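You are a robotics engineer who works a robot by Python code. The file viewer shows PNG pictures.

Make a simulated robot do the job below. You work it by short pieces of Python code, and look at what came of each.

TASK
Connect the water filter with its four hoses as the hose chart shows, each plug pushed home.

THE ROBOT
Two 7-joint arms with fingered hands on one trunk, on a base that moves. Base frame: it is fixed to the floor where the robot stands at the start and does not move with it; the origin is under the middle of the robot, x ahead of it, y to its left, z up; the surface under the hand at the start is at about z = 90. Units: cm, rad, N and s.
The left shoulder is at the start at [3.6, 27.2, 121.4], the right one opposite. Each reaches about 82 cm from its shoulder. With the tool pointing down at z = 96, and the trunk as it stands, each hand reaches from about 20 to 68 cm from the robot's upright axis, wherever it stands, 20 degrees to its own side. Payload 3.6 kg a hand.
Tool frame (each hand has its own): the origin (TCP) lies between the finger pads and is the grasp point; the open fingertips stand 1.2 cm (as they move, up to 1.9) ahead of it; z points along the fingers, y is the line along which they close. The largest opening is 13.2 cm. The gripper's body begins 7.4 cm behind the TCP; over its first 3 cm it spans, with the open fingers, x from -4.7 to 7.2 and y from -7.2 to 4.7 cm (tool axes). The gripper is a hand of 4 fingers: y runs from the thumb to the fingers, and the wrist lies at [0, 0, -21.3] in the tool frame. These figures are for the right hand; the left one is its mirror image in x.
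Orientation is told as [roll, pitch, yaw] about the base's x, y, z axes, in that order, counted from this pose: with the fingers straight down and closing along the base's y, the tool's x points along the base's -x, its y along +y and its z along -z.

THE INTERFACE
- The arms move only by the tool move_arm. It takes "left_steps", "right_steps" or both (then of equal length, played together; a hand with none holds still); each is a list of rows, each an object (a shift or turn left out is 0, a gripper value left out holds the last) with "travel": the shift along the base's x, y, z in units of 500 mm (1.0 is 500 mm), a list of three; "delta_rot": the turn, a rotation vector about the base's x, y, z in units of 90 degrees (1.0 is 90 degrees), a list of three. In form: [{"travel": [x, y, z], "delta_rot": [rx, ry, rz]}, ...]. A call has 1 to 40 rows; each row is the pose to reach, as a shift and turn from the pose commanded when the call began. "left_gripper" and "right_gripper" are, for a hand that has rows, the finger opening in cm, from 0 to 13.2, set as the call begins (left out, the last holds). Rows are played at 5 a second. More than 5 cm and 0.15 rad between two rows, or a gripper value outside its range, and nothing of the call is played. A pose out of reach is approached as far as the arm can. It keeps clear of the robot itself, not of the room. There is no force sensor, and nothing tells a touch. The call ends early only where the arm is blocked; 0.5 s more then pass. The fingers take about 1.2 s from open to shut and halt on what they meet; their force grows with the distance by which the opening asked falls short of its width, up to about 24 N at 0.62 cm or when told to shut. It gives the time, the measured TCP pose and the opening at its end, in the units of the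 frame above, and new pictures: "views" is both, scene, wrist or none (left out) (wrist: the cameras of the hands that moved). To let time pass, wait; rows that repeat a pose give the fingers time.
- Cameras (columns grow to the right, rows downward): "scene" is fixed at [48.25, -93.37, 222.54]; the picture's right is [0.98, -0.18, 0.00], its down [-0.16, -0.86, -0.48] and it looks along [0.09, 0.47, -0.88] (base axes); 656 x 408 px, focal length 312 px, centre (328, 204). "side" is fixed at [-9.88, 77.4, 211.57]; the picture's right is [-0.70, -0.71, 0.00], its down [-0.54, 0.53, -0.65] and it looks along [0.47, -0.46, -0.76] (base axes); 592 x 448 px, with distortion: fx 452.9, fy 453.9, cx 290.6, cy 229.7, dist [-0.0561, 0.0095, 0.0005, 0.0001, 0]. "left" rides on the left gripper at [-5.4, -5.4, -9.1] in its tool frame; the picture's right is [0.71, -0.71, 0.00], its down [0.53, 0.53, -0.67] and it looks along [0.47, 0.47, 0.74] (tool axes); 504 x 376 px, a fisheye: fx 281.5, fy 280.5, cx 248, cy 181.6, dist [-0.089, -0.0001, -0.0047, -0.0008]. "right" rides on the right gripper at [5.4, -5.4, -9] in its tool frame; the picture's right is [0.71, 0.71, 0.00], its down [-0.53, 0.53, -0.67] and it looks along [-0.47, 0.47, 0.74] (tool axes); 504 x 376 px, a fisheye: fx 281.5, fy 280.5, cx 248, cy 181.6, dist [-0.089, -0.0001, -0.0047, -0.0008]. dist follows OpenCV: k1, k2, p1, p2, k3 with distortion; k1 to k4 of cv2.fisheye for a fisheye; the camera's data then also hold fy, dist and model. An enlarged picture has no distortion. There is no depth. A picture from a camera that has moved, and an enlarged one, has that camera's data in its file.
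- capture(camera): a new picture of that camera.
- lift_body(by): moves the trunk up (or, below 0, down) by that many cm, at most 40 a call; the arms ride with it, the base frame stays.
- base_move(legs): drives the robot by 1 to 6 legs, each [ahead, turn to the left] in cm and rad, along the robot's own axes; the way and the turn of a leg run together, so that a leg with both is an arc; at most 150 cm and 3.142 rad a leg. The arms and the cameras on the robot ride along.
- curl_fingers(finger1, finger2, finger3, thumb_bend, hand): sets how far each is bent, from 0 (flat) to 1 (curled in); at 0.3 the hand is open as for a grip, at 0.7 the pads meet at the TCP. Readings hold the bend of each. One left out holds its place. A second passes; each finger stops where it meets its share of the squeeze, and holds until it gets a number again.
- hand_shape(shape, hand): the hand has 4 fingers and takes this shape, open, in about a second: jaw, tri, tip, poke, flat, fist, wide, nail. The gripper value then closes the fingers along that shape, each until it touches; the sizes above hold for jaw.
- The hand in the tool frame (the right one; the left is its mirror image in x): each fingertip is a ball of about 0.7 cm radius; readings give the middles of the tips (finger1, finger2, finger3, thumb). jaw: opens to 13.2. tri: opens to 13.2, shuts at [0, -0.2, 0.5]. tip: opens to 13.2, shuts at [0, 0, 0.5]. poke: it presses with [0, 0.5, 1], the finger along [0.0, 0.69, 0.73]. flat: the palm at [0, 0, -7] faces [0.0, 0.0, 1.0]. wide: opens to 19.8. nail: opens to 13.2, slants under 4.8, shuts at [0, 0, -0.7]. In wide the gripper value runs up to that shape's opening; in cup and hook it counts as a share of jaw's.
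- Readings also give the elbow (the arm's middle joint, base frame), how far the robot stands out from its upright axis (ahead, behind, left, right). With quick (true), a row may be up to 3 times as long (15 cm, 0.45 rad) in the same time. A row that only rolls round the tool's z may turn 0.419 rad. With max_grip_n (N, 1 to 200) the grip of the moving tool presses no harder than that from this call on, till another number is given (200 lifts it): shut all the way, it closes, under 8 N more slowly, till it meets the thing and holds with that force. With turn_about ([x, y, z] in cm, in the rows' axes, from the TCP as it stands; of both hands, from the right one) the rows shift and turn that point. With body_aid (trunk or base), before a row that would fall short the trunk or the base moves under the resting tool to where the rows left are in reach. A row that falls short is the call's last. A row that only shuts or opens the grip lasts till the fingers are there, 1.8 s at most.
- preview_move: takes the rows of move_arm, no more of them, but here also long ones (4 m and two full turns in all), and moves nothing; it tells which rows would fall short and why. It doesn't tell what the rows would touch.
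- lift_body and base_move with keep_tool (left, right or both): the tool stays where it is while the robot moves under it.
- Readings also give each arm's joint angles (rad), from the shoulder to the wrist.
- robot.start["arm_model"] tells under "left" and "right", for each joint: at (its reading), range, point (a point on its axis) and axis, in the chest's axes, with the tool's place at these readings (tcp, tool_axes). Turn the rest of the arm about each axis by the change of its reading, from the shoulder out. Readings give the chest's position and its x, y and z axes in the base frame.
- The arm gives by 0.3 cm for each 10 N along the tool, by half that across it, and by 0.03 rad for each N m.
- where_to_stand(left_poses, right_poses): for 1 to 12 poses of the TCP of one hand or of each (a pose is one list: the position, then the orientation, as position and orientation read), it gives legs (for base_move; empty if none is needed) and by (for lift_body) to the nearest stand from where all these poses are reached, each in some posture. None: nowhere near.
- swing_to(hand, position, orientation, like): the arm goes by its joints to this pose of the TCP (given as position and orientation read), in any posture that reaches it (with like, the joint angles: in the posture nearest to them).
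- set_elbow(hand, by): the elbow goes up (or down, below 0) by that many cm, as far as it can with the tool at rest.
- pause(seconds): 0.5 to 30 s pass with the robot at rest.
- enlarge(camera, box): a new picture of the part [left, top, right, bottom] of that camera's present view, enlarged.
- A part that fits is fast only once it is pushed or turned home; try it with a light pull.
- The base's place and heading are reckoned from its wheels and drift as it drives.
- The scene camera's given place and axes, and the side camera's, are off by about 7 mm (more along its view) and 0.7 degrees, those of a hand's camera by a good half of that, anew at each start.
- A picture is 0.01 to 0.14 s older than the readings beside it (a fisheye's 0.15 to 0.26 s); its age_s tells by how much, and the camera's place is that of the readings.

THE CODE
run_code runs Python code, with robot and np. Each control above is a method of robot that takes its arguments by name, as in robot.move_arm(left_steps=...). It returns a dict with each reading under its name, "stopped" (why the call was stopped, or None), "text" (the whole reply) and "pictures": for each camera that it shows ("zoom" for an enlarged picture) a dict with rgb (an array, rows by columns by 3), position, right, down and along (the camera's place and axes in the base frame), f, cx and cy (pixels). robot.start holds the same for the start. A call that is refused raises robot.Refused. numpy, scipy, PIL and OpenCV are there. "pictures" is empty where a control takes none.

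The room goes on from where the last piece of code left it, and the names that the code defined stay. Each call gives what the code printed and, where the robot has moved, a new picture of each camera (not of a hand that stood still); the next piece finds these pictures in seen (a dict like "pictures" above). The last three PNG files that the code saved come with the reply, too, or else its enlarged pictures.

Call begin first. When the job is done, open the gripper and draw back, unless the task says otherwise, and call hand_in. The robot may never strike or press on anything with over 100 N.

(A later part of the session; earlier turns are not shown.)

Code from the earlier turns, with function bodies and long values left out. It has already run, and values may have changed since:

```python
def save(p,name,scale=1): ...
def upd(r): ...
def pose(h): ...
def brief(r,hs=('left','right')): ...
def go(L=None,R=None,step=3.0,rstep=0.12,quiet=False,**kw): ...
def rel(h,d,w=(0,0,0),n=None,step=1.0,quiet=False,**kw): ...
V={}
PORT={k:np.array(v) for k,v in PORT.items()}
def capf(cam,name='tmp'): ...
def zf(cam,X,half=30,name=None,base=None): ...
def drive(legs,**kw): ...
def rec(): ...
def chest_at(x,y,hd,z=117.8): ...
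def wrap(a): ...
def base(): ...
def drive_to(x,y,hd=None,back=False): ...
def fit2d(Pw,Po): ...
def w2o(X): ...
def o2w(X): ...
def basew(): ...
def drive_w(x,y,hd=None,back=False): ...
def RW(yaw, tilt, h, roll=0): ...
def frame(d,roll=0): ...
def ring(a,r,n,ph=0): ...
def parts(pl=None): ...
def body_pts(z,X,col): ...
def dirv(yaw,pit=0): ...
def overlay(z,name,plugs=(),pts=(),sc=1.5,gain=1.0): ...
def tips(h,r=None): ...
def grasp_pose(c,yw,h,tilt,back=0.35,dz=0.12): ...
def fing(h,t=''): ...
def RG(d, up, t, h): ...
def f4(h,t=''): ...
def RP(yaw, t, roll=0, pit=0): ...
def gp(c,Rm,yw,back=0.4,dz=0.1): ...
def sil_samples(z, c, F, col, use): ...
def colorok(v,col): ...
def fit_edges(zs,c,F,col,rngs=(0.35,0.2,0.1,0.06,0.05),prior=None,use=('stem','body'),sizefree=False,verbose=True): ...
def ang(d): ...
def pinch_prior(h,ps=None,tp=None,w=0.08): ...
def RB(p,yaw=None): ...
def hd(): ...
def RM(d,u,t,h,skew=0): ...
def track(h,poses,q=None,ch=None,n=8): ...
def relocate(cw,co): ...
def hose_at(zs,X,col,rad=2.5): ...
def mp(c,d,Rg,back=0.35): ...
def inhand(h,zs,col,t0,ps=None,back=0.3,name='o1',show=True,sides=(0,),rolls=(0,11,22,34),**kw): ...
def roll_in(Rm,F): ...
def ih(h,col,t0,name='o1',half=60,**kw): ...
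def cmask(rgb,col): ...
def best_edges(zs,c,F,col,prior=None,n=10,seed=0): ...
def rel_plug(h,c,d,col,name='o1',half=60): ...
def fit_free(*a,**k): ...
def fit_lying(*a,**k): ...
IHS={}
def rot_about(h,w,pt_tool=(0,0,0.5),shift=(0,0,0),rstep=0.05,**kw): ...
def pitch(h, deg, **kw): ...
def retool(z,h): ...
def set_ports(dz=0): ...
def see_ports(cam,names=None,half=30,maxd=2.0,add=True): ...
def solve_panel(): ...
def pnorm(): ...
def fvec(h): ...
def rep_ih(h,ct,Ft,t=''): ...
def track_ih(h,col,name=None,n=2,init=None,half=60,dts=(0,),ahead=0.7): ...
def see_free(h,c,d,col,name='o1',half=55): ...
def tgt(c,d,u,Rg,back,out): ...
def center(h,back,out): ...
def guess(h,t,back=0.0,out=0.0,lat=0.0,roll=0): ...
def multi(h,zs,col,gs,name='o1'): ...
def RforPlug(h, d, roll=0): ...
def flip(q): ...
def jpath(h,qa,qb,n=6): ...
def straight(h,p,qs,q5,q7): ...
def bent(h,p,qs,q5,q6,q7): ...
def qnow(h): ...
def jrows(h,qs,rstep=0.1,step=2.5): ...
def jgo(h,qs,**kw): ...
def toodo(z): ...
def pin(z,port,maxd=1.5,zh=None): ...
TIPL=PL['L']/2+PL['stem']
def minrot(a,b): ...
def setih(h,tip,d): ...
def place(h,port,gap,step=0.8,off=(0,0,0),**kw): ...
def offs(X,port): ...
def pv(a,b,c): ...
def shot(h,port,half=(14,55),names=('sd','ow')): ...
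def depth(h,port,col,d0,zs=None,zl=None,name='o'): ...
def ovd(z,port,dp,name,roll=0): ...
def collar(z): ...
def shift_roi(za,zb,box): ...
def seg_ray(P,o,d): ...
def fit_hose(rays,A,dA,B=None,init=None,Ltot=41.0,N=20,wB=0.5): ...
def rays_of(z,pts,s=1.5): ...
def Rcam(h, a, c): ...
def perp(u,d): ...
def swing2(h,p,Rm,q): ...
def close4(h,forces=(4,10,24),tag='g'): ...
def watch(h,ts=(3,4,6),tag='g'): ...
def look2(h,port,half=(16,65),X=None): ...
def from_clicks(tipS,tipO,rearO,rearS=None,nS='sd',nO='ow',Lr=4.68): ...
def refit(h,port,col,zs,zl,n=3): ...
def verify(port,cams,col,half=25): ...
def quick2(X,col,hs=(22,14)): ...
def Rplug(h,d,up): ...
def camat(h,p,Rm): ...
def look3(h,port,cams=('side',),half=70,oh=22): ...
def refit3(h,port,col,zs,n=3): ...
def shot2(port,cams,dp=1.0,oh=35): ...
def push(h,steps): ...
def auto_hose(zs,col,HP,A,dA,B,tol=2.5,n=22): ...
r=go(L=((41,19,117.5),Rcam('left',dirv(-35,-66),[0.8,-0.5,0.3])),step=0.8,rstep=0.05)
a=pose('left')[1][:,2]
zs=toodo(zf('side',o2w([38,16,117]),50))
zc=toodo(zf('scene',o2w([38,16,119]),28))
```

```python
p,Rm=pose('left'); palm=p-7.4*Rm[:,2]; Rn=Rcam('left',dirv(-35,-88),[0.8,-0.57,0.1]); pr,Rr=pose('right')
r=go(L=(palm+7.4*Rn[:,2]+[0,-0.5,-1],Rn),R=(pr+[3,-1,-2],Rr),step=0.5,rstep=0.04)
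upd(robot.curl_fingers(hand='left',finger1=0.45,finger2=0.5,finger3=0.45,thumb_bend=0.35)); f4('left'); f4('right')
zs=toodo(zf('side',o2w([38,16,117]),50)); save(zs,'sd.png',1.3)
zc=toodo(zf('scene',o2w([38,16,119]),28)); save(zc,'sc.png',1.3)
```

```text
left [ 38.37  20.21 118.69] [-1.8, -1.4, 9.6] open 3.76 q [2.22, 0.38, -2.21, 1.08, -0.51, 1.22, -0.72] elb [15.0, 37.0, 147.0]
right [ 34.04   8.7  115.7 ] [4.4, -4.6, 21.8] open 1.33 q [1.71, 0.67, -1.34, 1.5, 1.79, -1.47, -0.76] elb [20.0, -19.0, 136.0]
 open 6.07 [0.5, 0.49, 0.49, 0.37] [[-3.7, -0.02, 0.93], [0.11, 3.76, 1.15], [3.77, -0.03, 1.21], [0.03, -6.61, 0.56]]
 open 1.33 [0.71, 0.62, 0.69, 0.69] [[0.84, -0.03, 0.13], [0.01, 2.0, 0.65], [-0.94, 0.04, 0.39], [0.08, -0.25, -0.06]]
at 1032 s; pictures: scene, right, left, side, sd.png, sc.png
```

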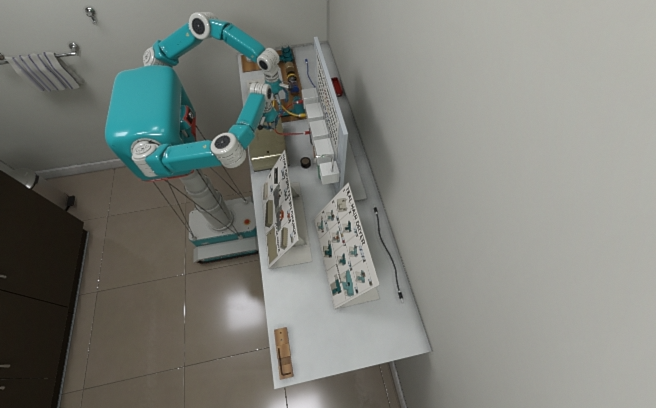

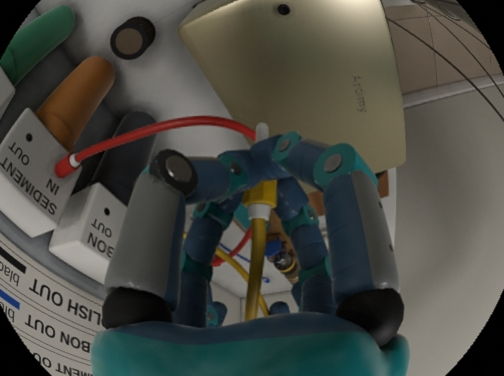

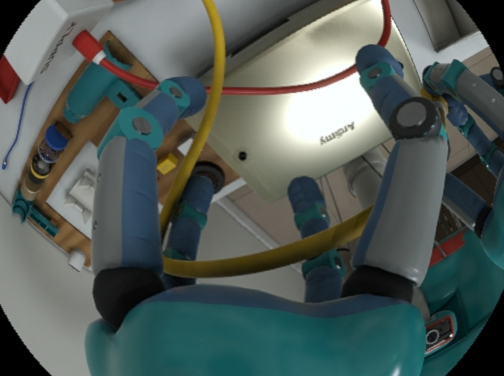

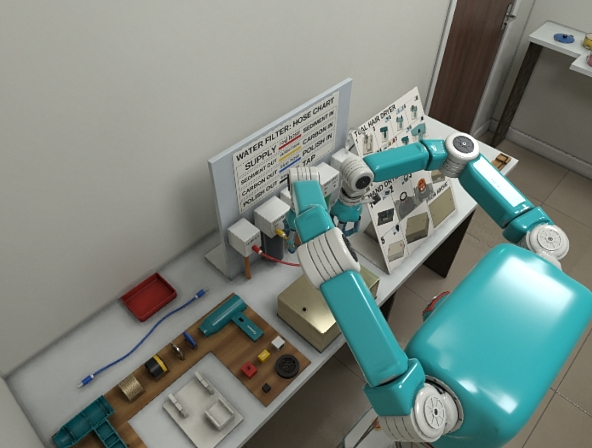

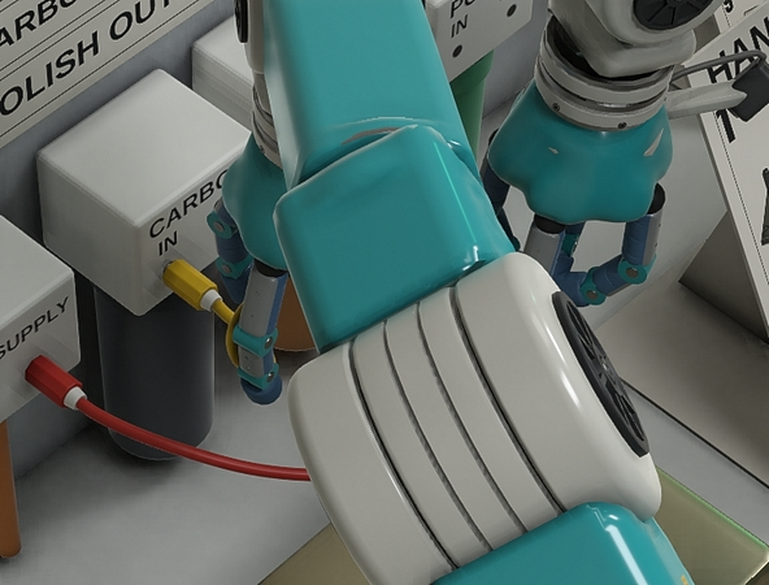

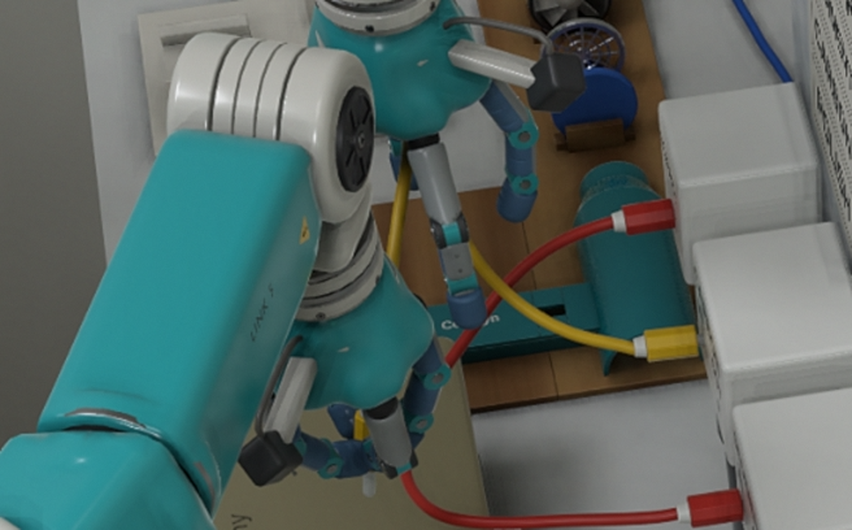

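```python
rel('left',(-0.5,0.5,5),step=0.6,quiet=True); f4('right')
capf('left','left'); save(V['left'],'vl0.png',1)
rel('left',(-1,1,5),step=0.8); f4('right')
zc=toodo(zf('scene',o2w([38,16,119]),28)); save(zc,'sc.png',1.3)
```

```text
open 1.33 [0.71, 0.62, 0.69, 0.69] [[0.84, -0.03, 0.13], [0.01, 2.0, 0.65], [-0.94, 0.04, 0.39], [0.08, -0.25, -0.06]]
left [ 36.91  21.73 128.59] [-1.6, -1.6, 9.5] open 6.69 q [2.33, 0.46, -2.15, 1.01, -0.5, 1.44, -0.75] elb [12.0, 39.0, 150.0]
 open 1.33 [0.71, 0.62, 0.69, 0.69] [[0.84, -0.03, 0.13], [0.01, 2.0, 0.65], [-0.94, 0.04, 0.39], [0.08, -0.25, -0.06]]
at 1036 s; pictures: scene, left, side, vl0.png, sc.png
```

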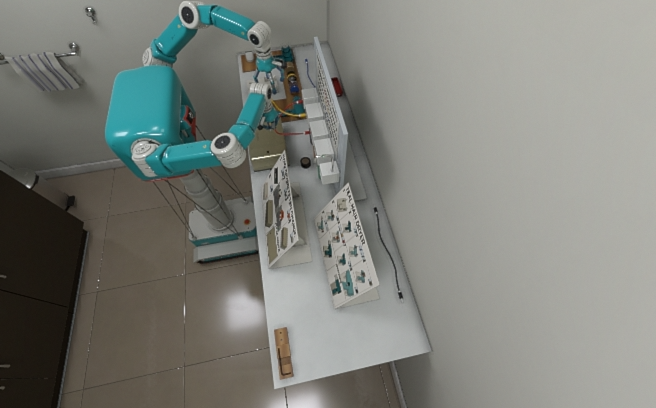

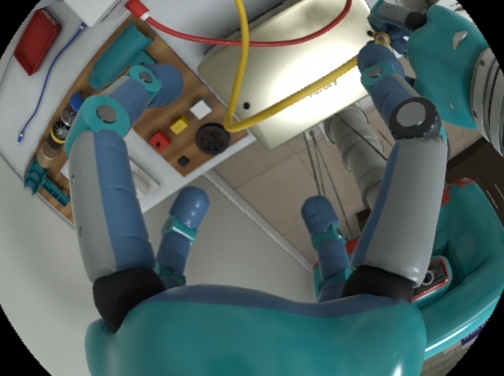

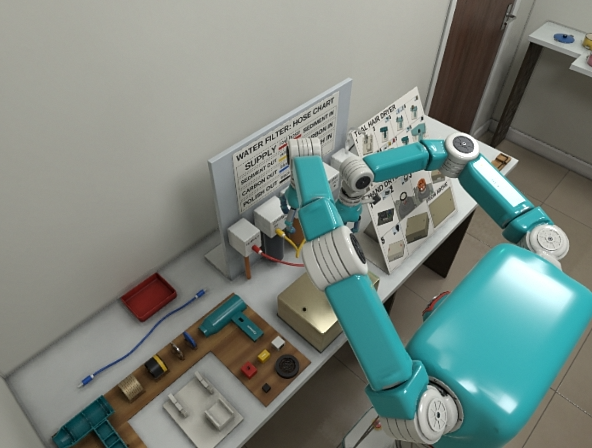

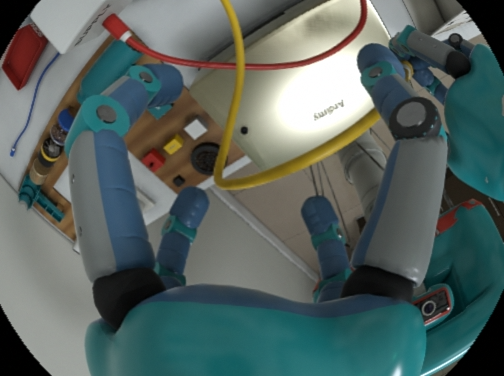

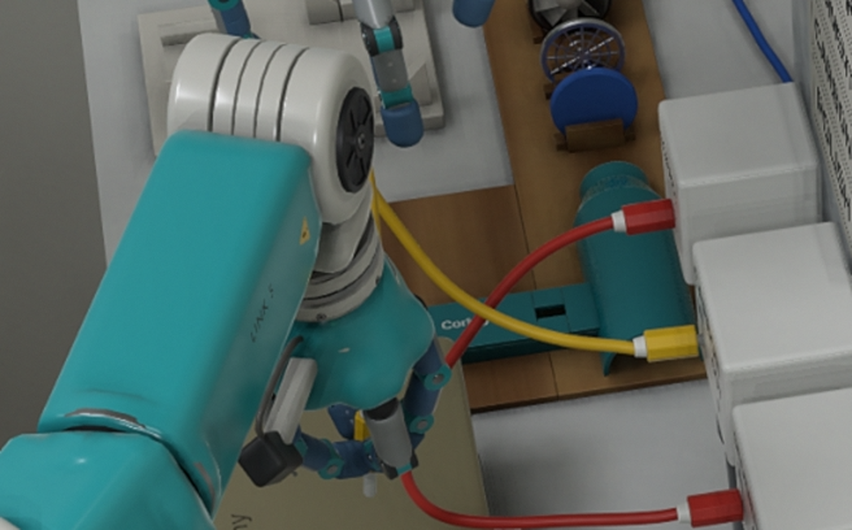

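```python
upd(robot.hand_shape(shape='jaw',hand='left')); rel('left',(0,0,0),n=2,left_gripper=5,quiet=True)
r=go(L=((33,40,128),Rcam('left',dirv(-40,-60),[0.77,-0.64,0.3])),step=2.5)
IHS['right']=guess('right',72,-0.1,0.5,0.5); track_ih('right','yellow','o1',dts=(0,-7,7),n=3)
Ri=RG(pnorm(),[0,0,1],74,'right'); pi_=PORT['SO']-8*pnorm()+[0,0,3.5]
Rmid=RG(dirv(0,-25),[0,-1,0.6],80,'right')
track('right',[((39,6,116),Rmid),(pi_,Ri)])
```

```text
left [ 32.82  39.68 128.06] [-22.5, -20.8, 9.6] open 5.03 q [2.43, 1.34, -2.18, 1.88, -0.92, 0.88, -0.78] elb [1.0, 63.0, 150.0]
right t=1042 inl 59 tilt 61.6 side 2.9 | back -0.14 out 0.81 lat 0.42 | roll 5 tip [ 0.82 -0.01  3.31]
right [ 39   6 116] [ 1.78  0.84 -1.73  2.11  0.55 -1.22 -0.89] err 0.0 margin 0.38 elbow [ 18. -24. 138.] wrist [ 21.   3. 126.]
right [ 43.5   2.2 113.4] [ 1.8   0.72 -2.    2.    0.25 -1.34 -1.7 ] err 0.0 margin 0.40 elbow [ 19. -21. 137.] wrist [ 23.   2. 119.]
at 1042 s; pictures: scene, left, side, o1.png
```

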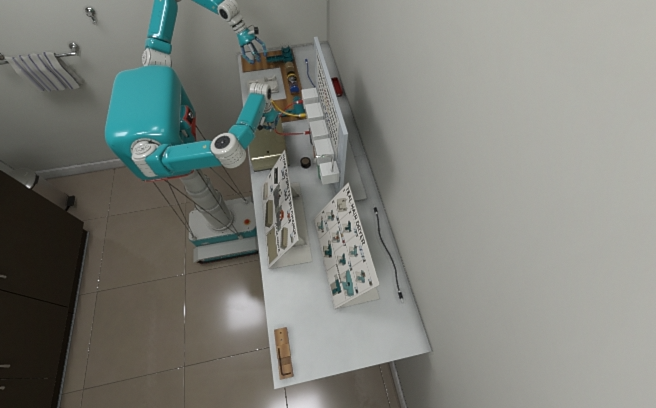

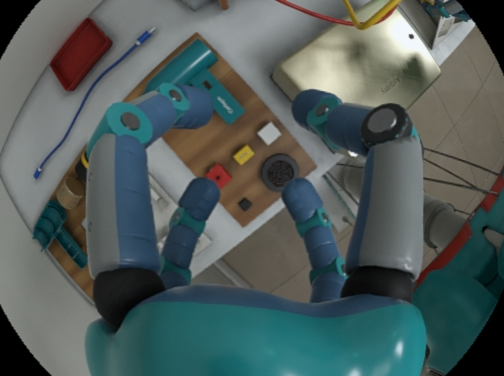

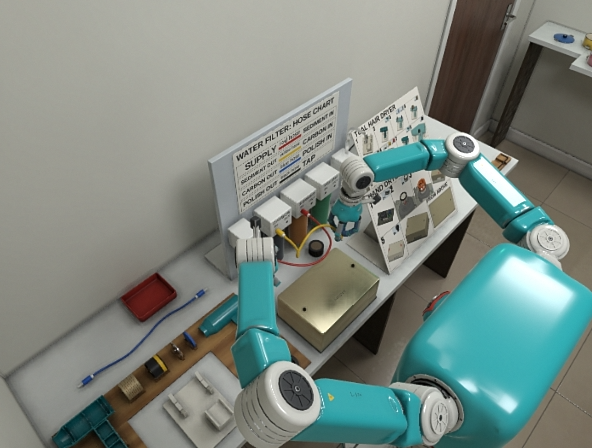

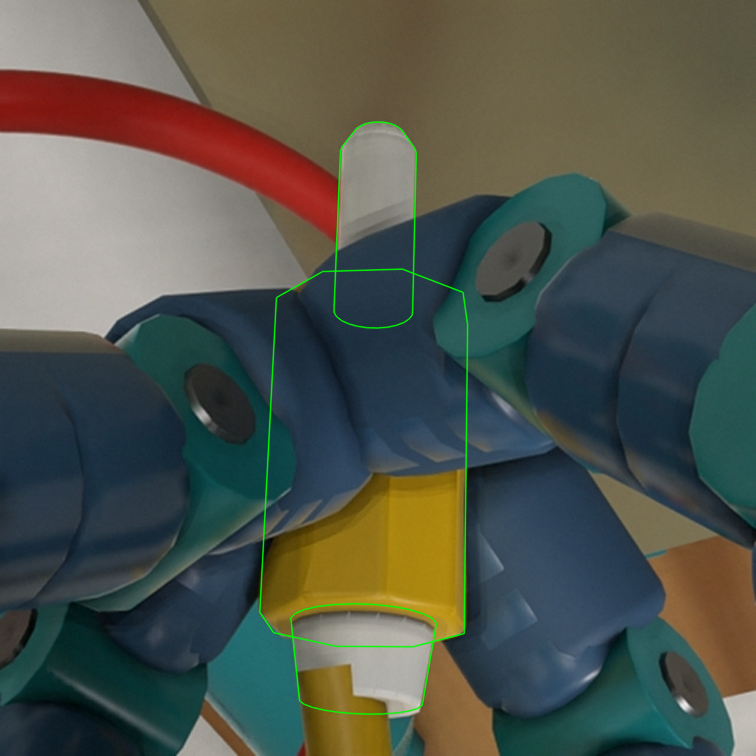

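```python
Ri=Rplug('right',pnorm(),[0,0,1]); Rmid=RG(dirv(0,-20),[0,-1,0.6],66,'right')
r=go(R=((39,6,117),Rmid),step=1.5,rstep=0.08,quiet=True)
r=go(R=(pi_,Ri),step=1.5,rstep=0.08); f4('right')
place('right','SO',2.0,step=0.8)
zs=look3('right','SO',('side',),78); of=refit3('right','SO','yellow',zs)
```

```text
right [ 43.68   2.37 113.4 ] [-52.3, 39.2, 119.9] open 1.34 q [1.87, 0.79, -1.96, 1.97, 0.51, -1.11, -1.89] elb [18.0, -22.0, 140.0]
 open 1.34 [0.71, 0.62, 0.69, 0.69] [[0.84, -0.03, 0.13], [0.01, 2.0, 0.65], [-0.94, 0.04, 0.39], [0.08, -0.25, -0.06]]
right [ 46.12   2.72 111.09] [-52.1, 39.2, 120.3] open 1.34 q [1.81, 0.74, -1.97, 1.84, 0.47, -1.04, -1.9] elb [19.0, -21.0, 138.0]
side [-0.   -0.01  0.  ]
own [0.02 0.04 0.02]
offs [-2.18 -0.03  0.22] dir [-1.47 -0.24] 108
right  tilt 61.9 side 4.4 | back -0.16 out 0.67 lat 0.38 | roll 3 tip [ 0.91 -0.06  3.21]
at 1052 s; pictures: scene, right, side, o1.png, o2.png
```

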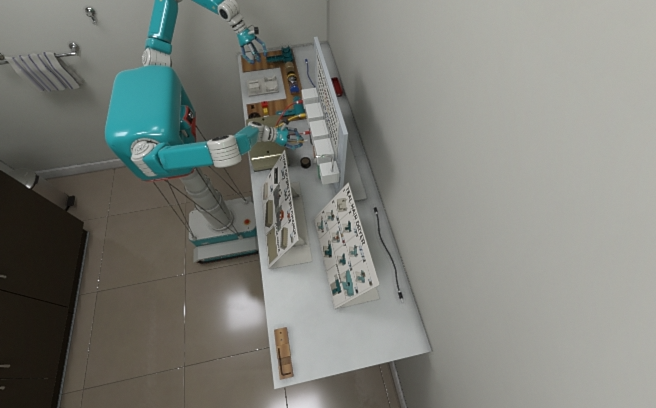

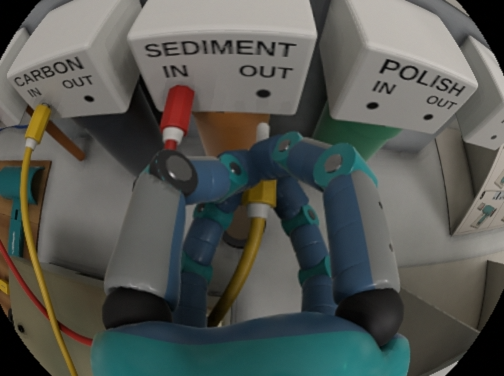

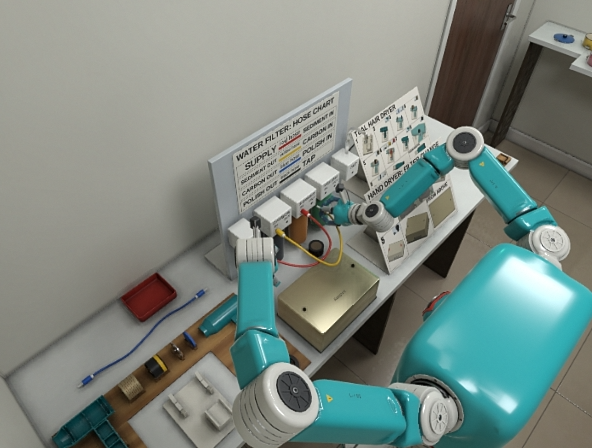

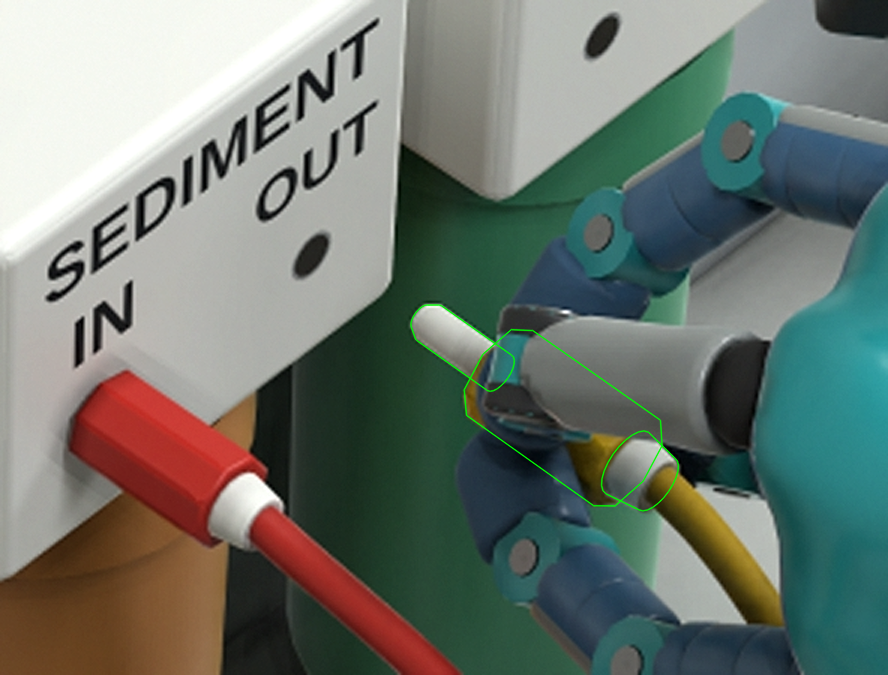

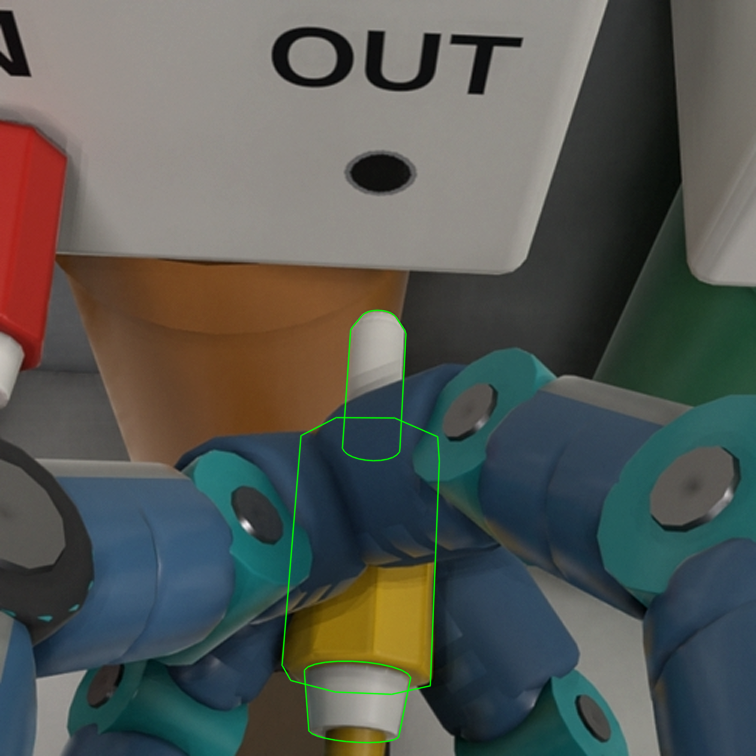

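```python
def pin_plug(z,port,col):
    n=pnorm(); c0=PORT[port]+(1.62-TIPL)*n; v=c0-z['position']; v/=np.linalg.norm(v)
    c,F,inl=best_edges([z],c0,frame(n),col,n=3,prior=lambda c,F:np.r_[np.cross(F[:,0],n)/0.003,(c-c0)@v/0.01]); q=dict(z); q['position']=np.array(z['position'])+(c0-c); print('pin_plug',c0-c,inl); return q
place('right','SO',0.7,step=0.5)
zs=look3('right','SO',('side',),72)
zc=pin_plug(toodo(zf('scene',o2w(PORT['SO']+[-2,1.5,0]),12)),'SI','red')
of=refit3('right','SO','yellow',zs+[zc])
```

```text
right [ 47.57   2.74 111.04] [-52.1, 39.3, 121.8] open 1.34 q [1.8, 0.74, -1.97, 1.79, 0.46, -0.97, -1.92] elb [19.0, -21.0, 137.0]
side [-0.   -0.01  0.  ]
own [-0.05 -0.05 -0.03]
pin_plug [0.11 0.05 0.05] 75
offs [-0.72 -0.03 -0.01] dir [ 0.59 -1.03] 129
right  tilt 62.7 side 3.8 | back -0.14 out 0.82 lat 0.47 | roll 0 tip [0.84 0.1  3.3 ]
at 1053 s; pictures: scene, right, side, o1.png, o2.png, o3.png
```

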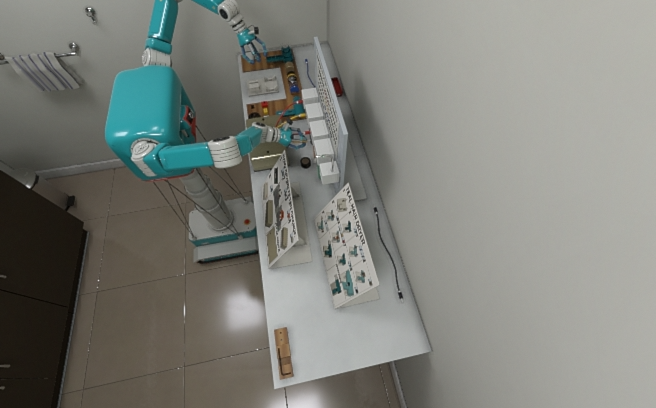

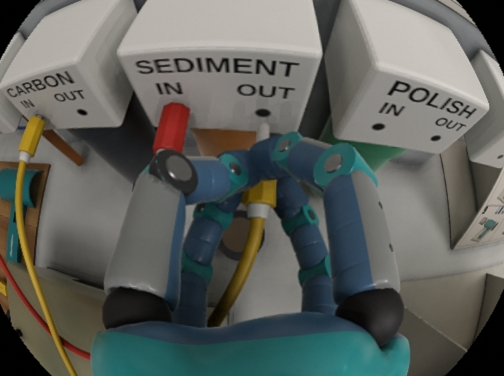

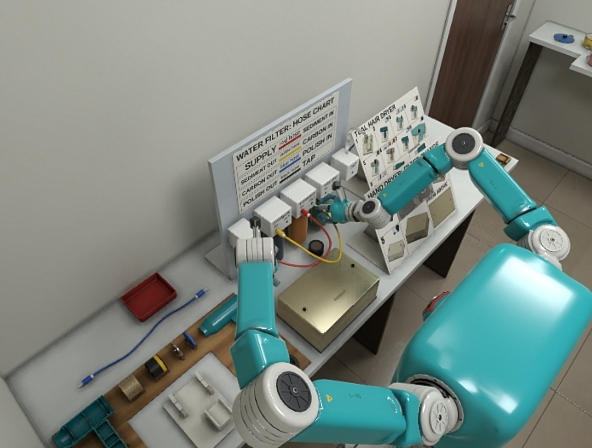

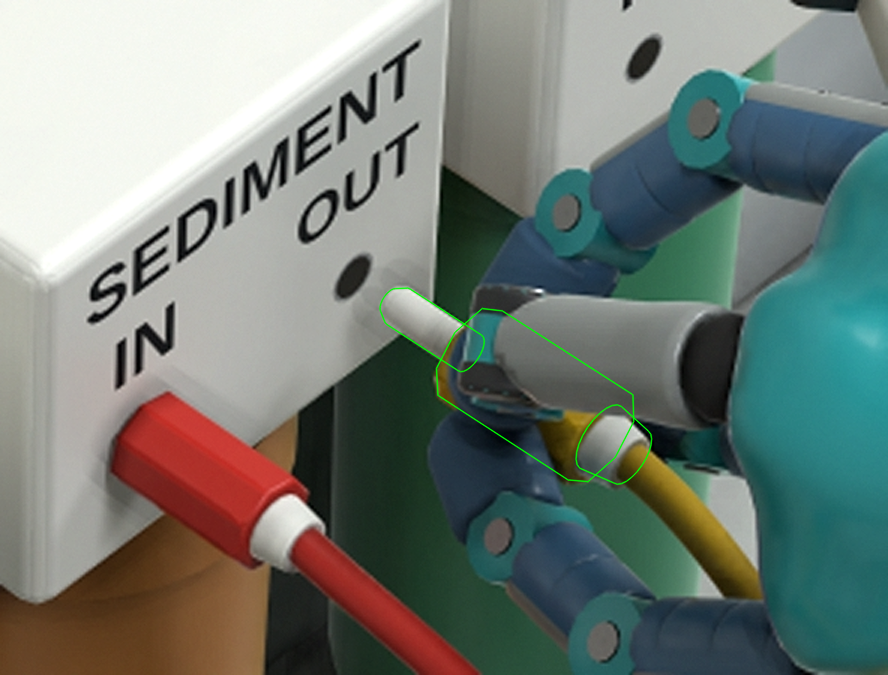

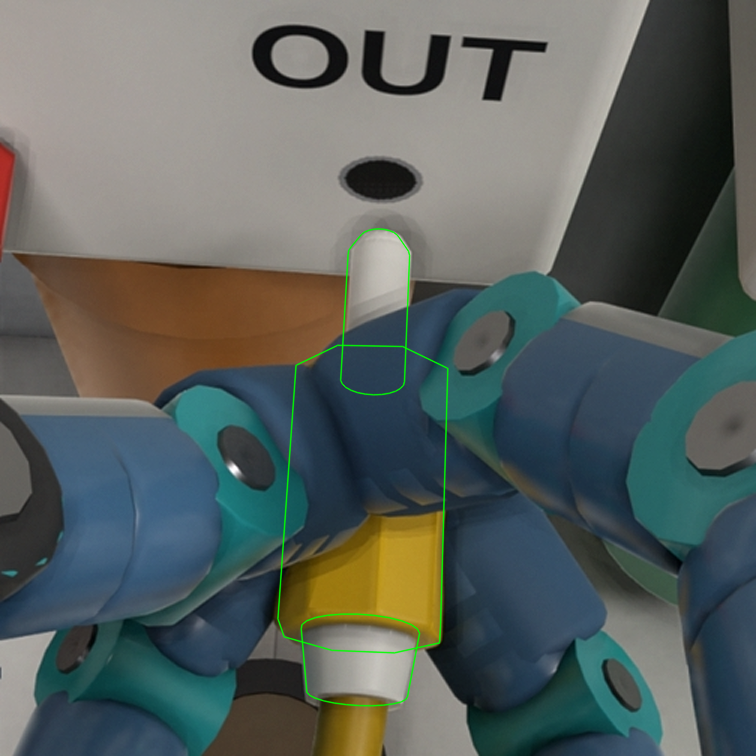

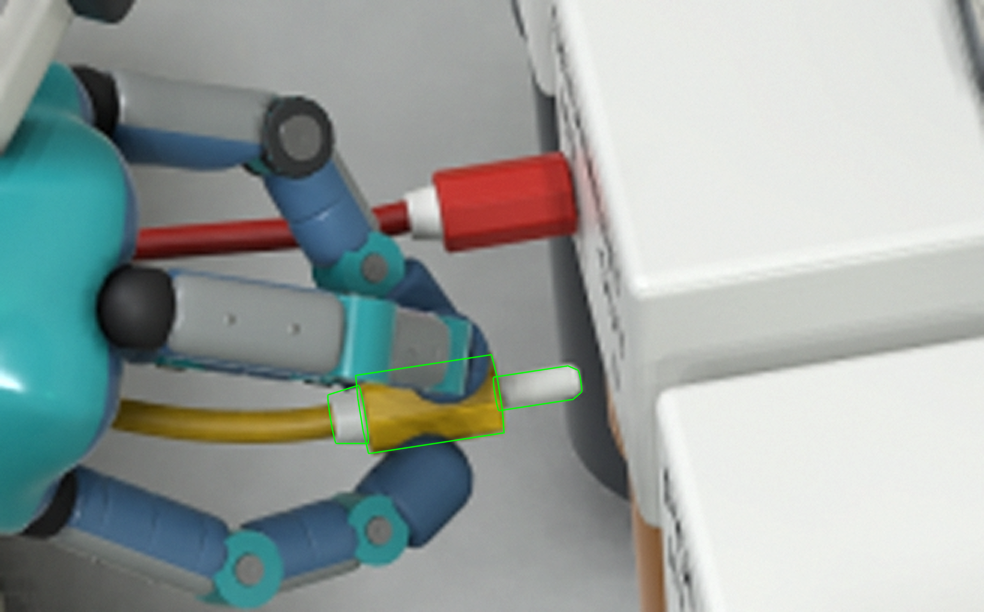

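```python
rel('right',pv(0.2,-of[1],-of[2]),step=0.2,quiet=True)
push('right',(1.2,0.6))
shot2('SO',('side','scene'),1.0)
```

```text
cmd 1.20 moved 1.15 [1.15 0.05 0.05]
cmd 1.80 moved 1.69 [ 1.69  0.07 -0.12]
 open 1.36 [0.72, 0.62, 0.69, 0.68] [[0.68, -0.08, 0.02], [0.01, 2.0, 0.65], [-0.94, -0.01, 0.4], [-0.01, -0.14, -0.07]]
at 1058 s; pictures: scene, right, side, tmp.png
```

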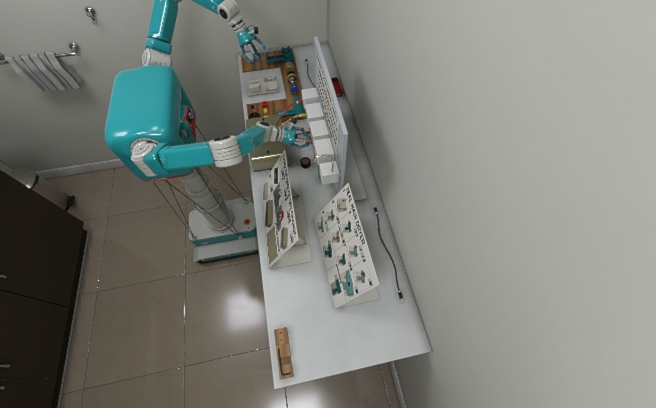

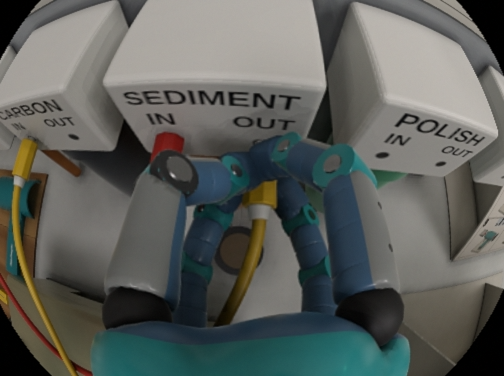

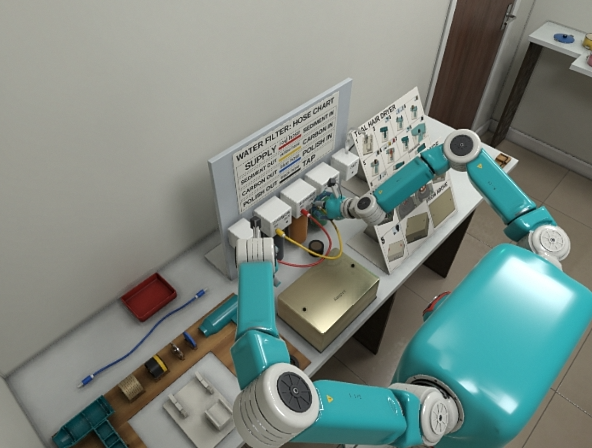

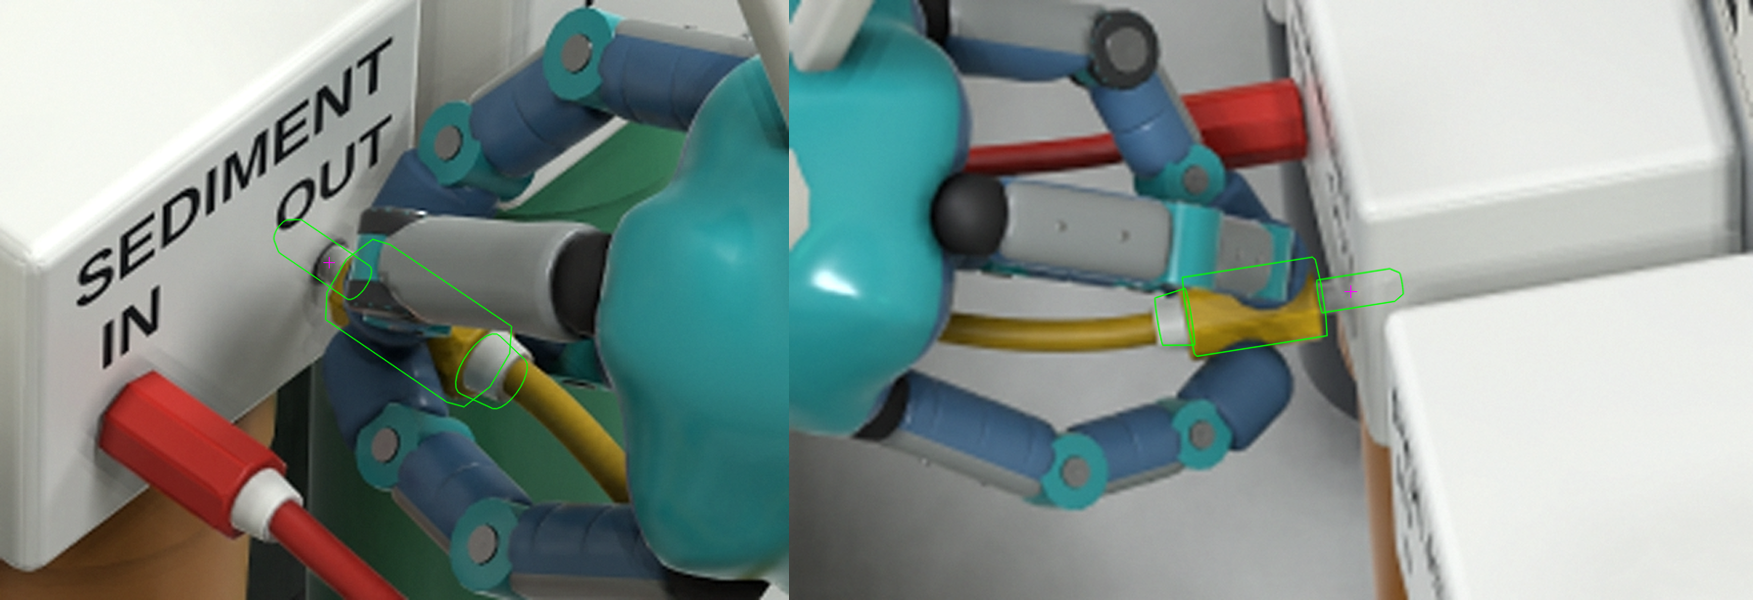

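```python
def regrip_pose(h,port,dp,up,t,back=0.45):
    n=pnorm(); Rg=RG(n,up,t,h); c=PORT[port]+(dp-TIPL)*n; return c-back*n-0.5*Rg[:,2],Rg,c
def check_in(h,port,c,col,name='o2'):
    n=pnorm(); p,Rm=pose(h); zl=retool(zf(h,c+0.4*n,60),h)
    c_,F,inl=best_edges([zl],c,frame(n),col,n=3,prior=lambda c_,F_:np.r_[np.cross(F_[:,0],n)/0.02,(c_-c)/0.15]); IHS[h]=(Rm.T@(c_-p),Rm.T@F); rep_ih(h,*IHS[h],'inl %d'%inl); print(offs(c_+TIPL*F[:,0],port),ang(F[:,0])-ang(n)); overlay(zl,name,[(c_,F)],pts=[PORT[port]],gain=1.3)
rel('right',pv(-0.15,0,0),step=0.15,quiet=True)
rel('right',(0,0,0),n=3,right_gripper=2.6,quiet=True)
rel('right',pv(-0.5,0,0),step=0.25,right_gripper=3.4,quiet=True)
pg,Rg,c=regrip_pose('right','SO',1.05,[0,0,1],72)
r=go(R=(pg,Rg),step=0.3,rstep=0.04)
check_in('right','SO',c,'yellow'); shot2('SO',('side','scene'),1.0)
```

```text
right [ 48.84   2.26 110.15] [-65.4, 42.4, 108.9] open 3.36 q [1.7, 0.67, -1.96, 1.75, 0.23, -1.17, -1.77] elb [20.0, -20.0, 134.0]
right inl 66 tilt 62.2 side 0.3 | back 0.43 out 0.40 lat 0.03 | roll 9 tip [ 0.89 -0.82  3.64]
[ 1.18 -0.14  0.23] [-0.1   9.94]
at 1063 s; pictures: scene, right, side, o2.png, tmp.png
```

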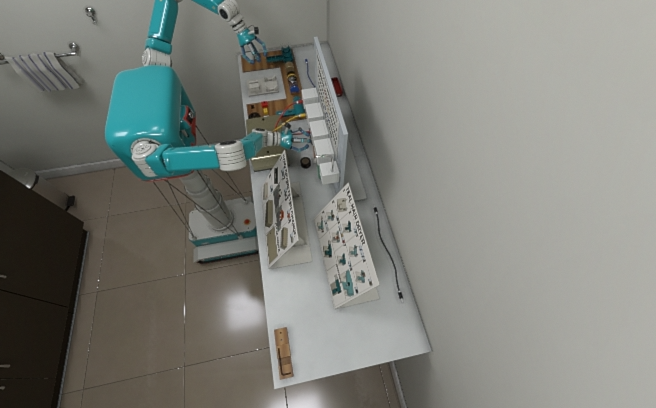

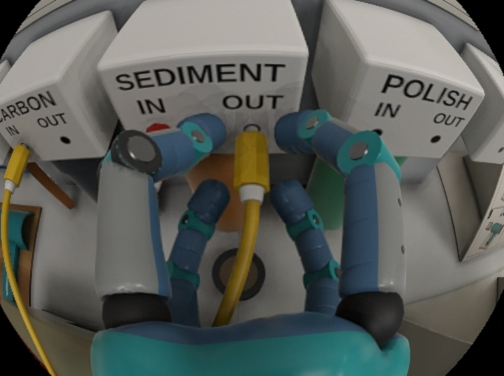

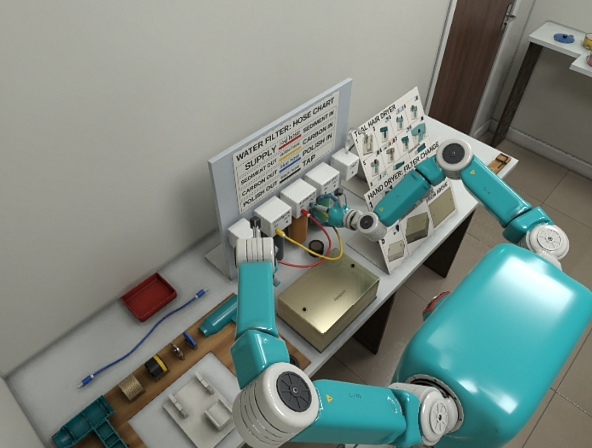

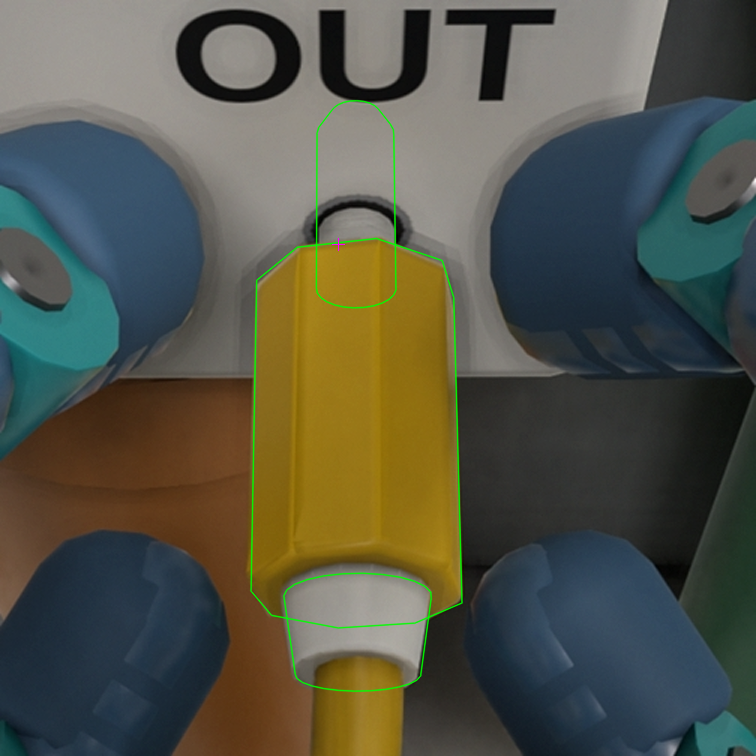

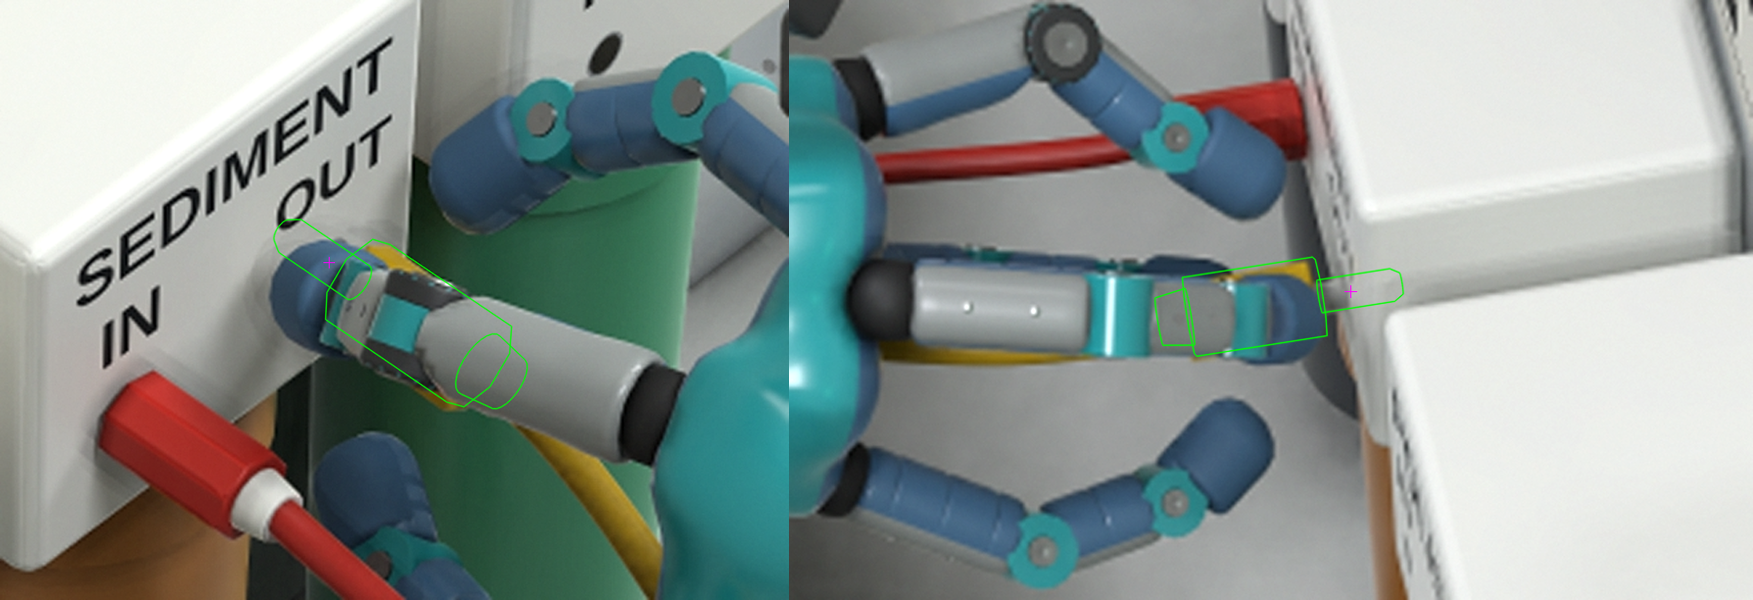

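```python
close4('right',(5,24))
push('right',(0.7,0.4,0.3))
shot2('SO',('side','scene'),1.62)
```

```text
5 N open 1.02 [0.66, 0.66, 0.66, 0.67] [[1.31, -0.04, 0.55], [-0.04, 1.35, 0.58], [-1.24, -0.06, 0.56], [0.06, -1.18, 0.49]]
24 N open 1.04 [0.67, 0.67, 0.67, 0.66] [[1.17, 0.03, 0.54], [0.04, 1.2, 0.49], [-1.1, 0.11, 0.46], [0.01, -1.11, 0.55]]
cmd 0.70 moved 0.20 [ 0.2  -0.03  0.06]
cmd 1.10 moved 0.37 [0.37 0.1  0.03]
cmd 1.40 moved 0.66 [0.66 0.   0.1 ]
 open 1.06 [0.67, 0.67, 0.67, 0.66] [[1.17, 0.03, 0.54], [0.04, 1.2, 0.49], [-1.1, 0.11, 0.46], [0.01, -1.04, 0.32]]
at 1070 s; pictures: scene, right, side, g.png, tmp.png
```

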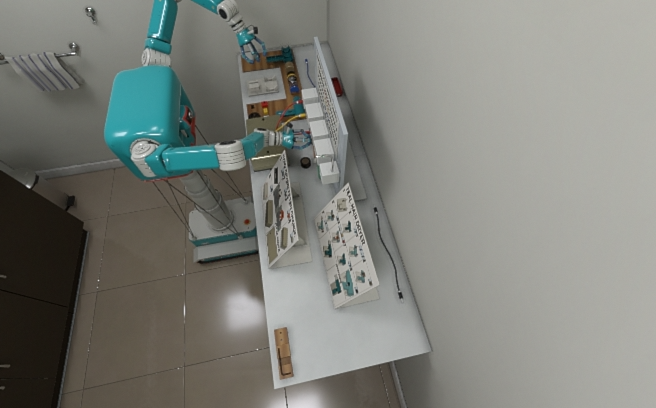

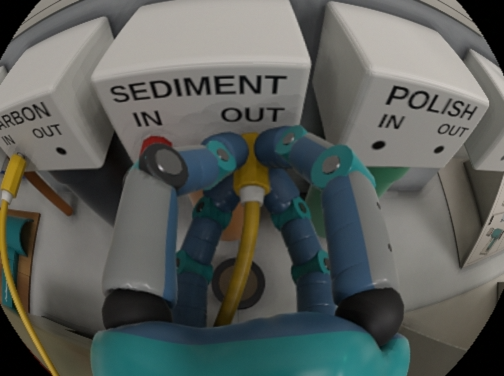

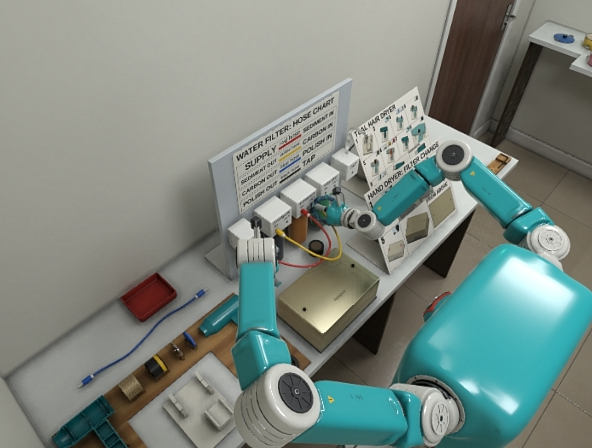

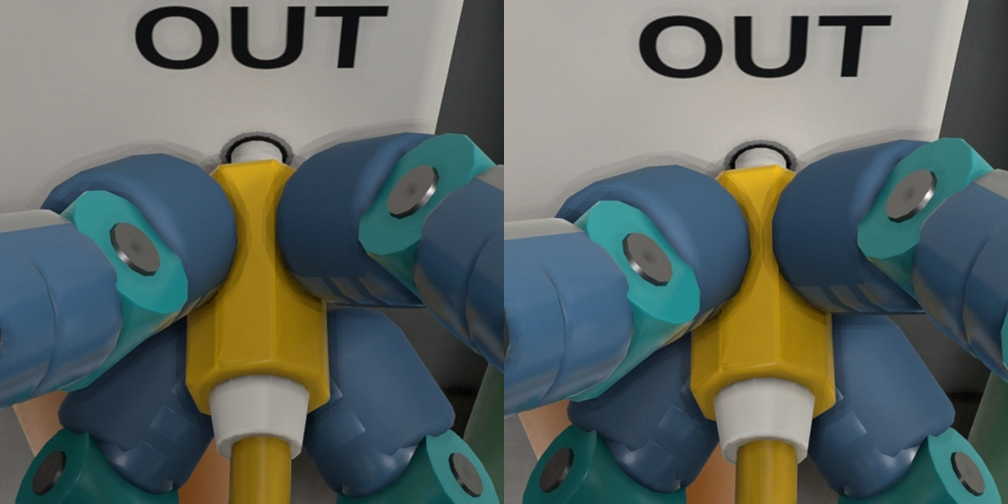

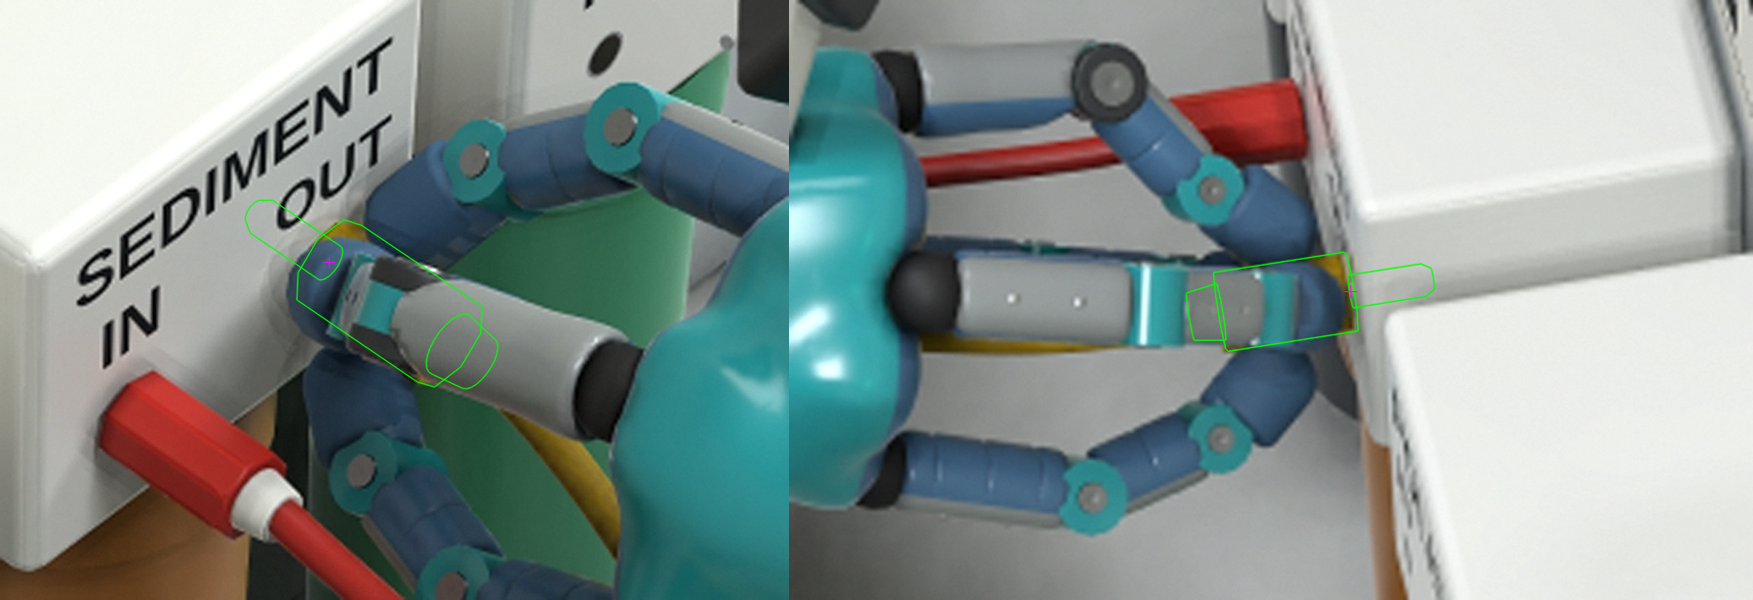

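```python
push('right',(0.35,-1.05,-0.4))
rel('right',pv(0.3,0,0),step=0.2,quiet=True)
rel('right',pv(-0.3,0,0),n=4,right_gripper=4.2,quiet=True)
rel('right',pv(-2.5,0,0.8),step=0.6,quiet=True)
rel('right',pv(-3,0,9),step=1.0)
verify('SO',('side','scene'),'yellow')
zs=toodo(zf('side',o2w(PORT['CI']-1.5*pnorm()),12)); ovd(zs,'CI',1.62,'o3')
```

```text
cmd 0.35 moved 0.05 [0.05 0.01 0.01]
cmd -0.70 moved -0.03 [-0.03 -0.03  0.  ]
cmd -1.10 moved 0.07 [ 0.07 -0.11 -0.09]
 open 1.08 [0.67, 0.67, 0.68, 0.66] [[1.17, 0.03, 0.54], [0.04, 1.2, 0.49], [-1.1, 0.11, 0.46], [0.01, -1.04, 0.32]]
right [ 43.61   2.19 119.94] [-65.4, 42.5, 108.8] open 4.2 q [1.92, 0.83, -1.91, 2.04, 0.43, -1.26, -1.85] elb [17.0, -23.0, 141.0]
side depth [ 1.66 -0.01 -0.01] 86
scene depth [ 1.55 -0.02 -0.02] 69
at 1081 s; pictures: scene, right, side, o1.png, o2.png, o3.png
```

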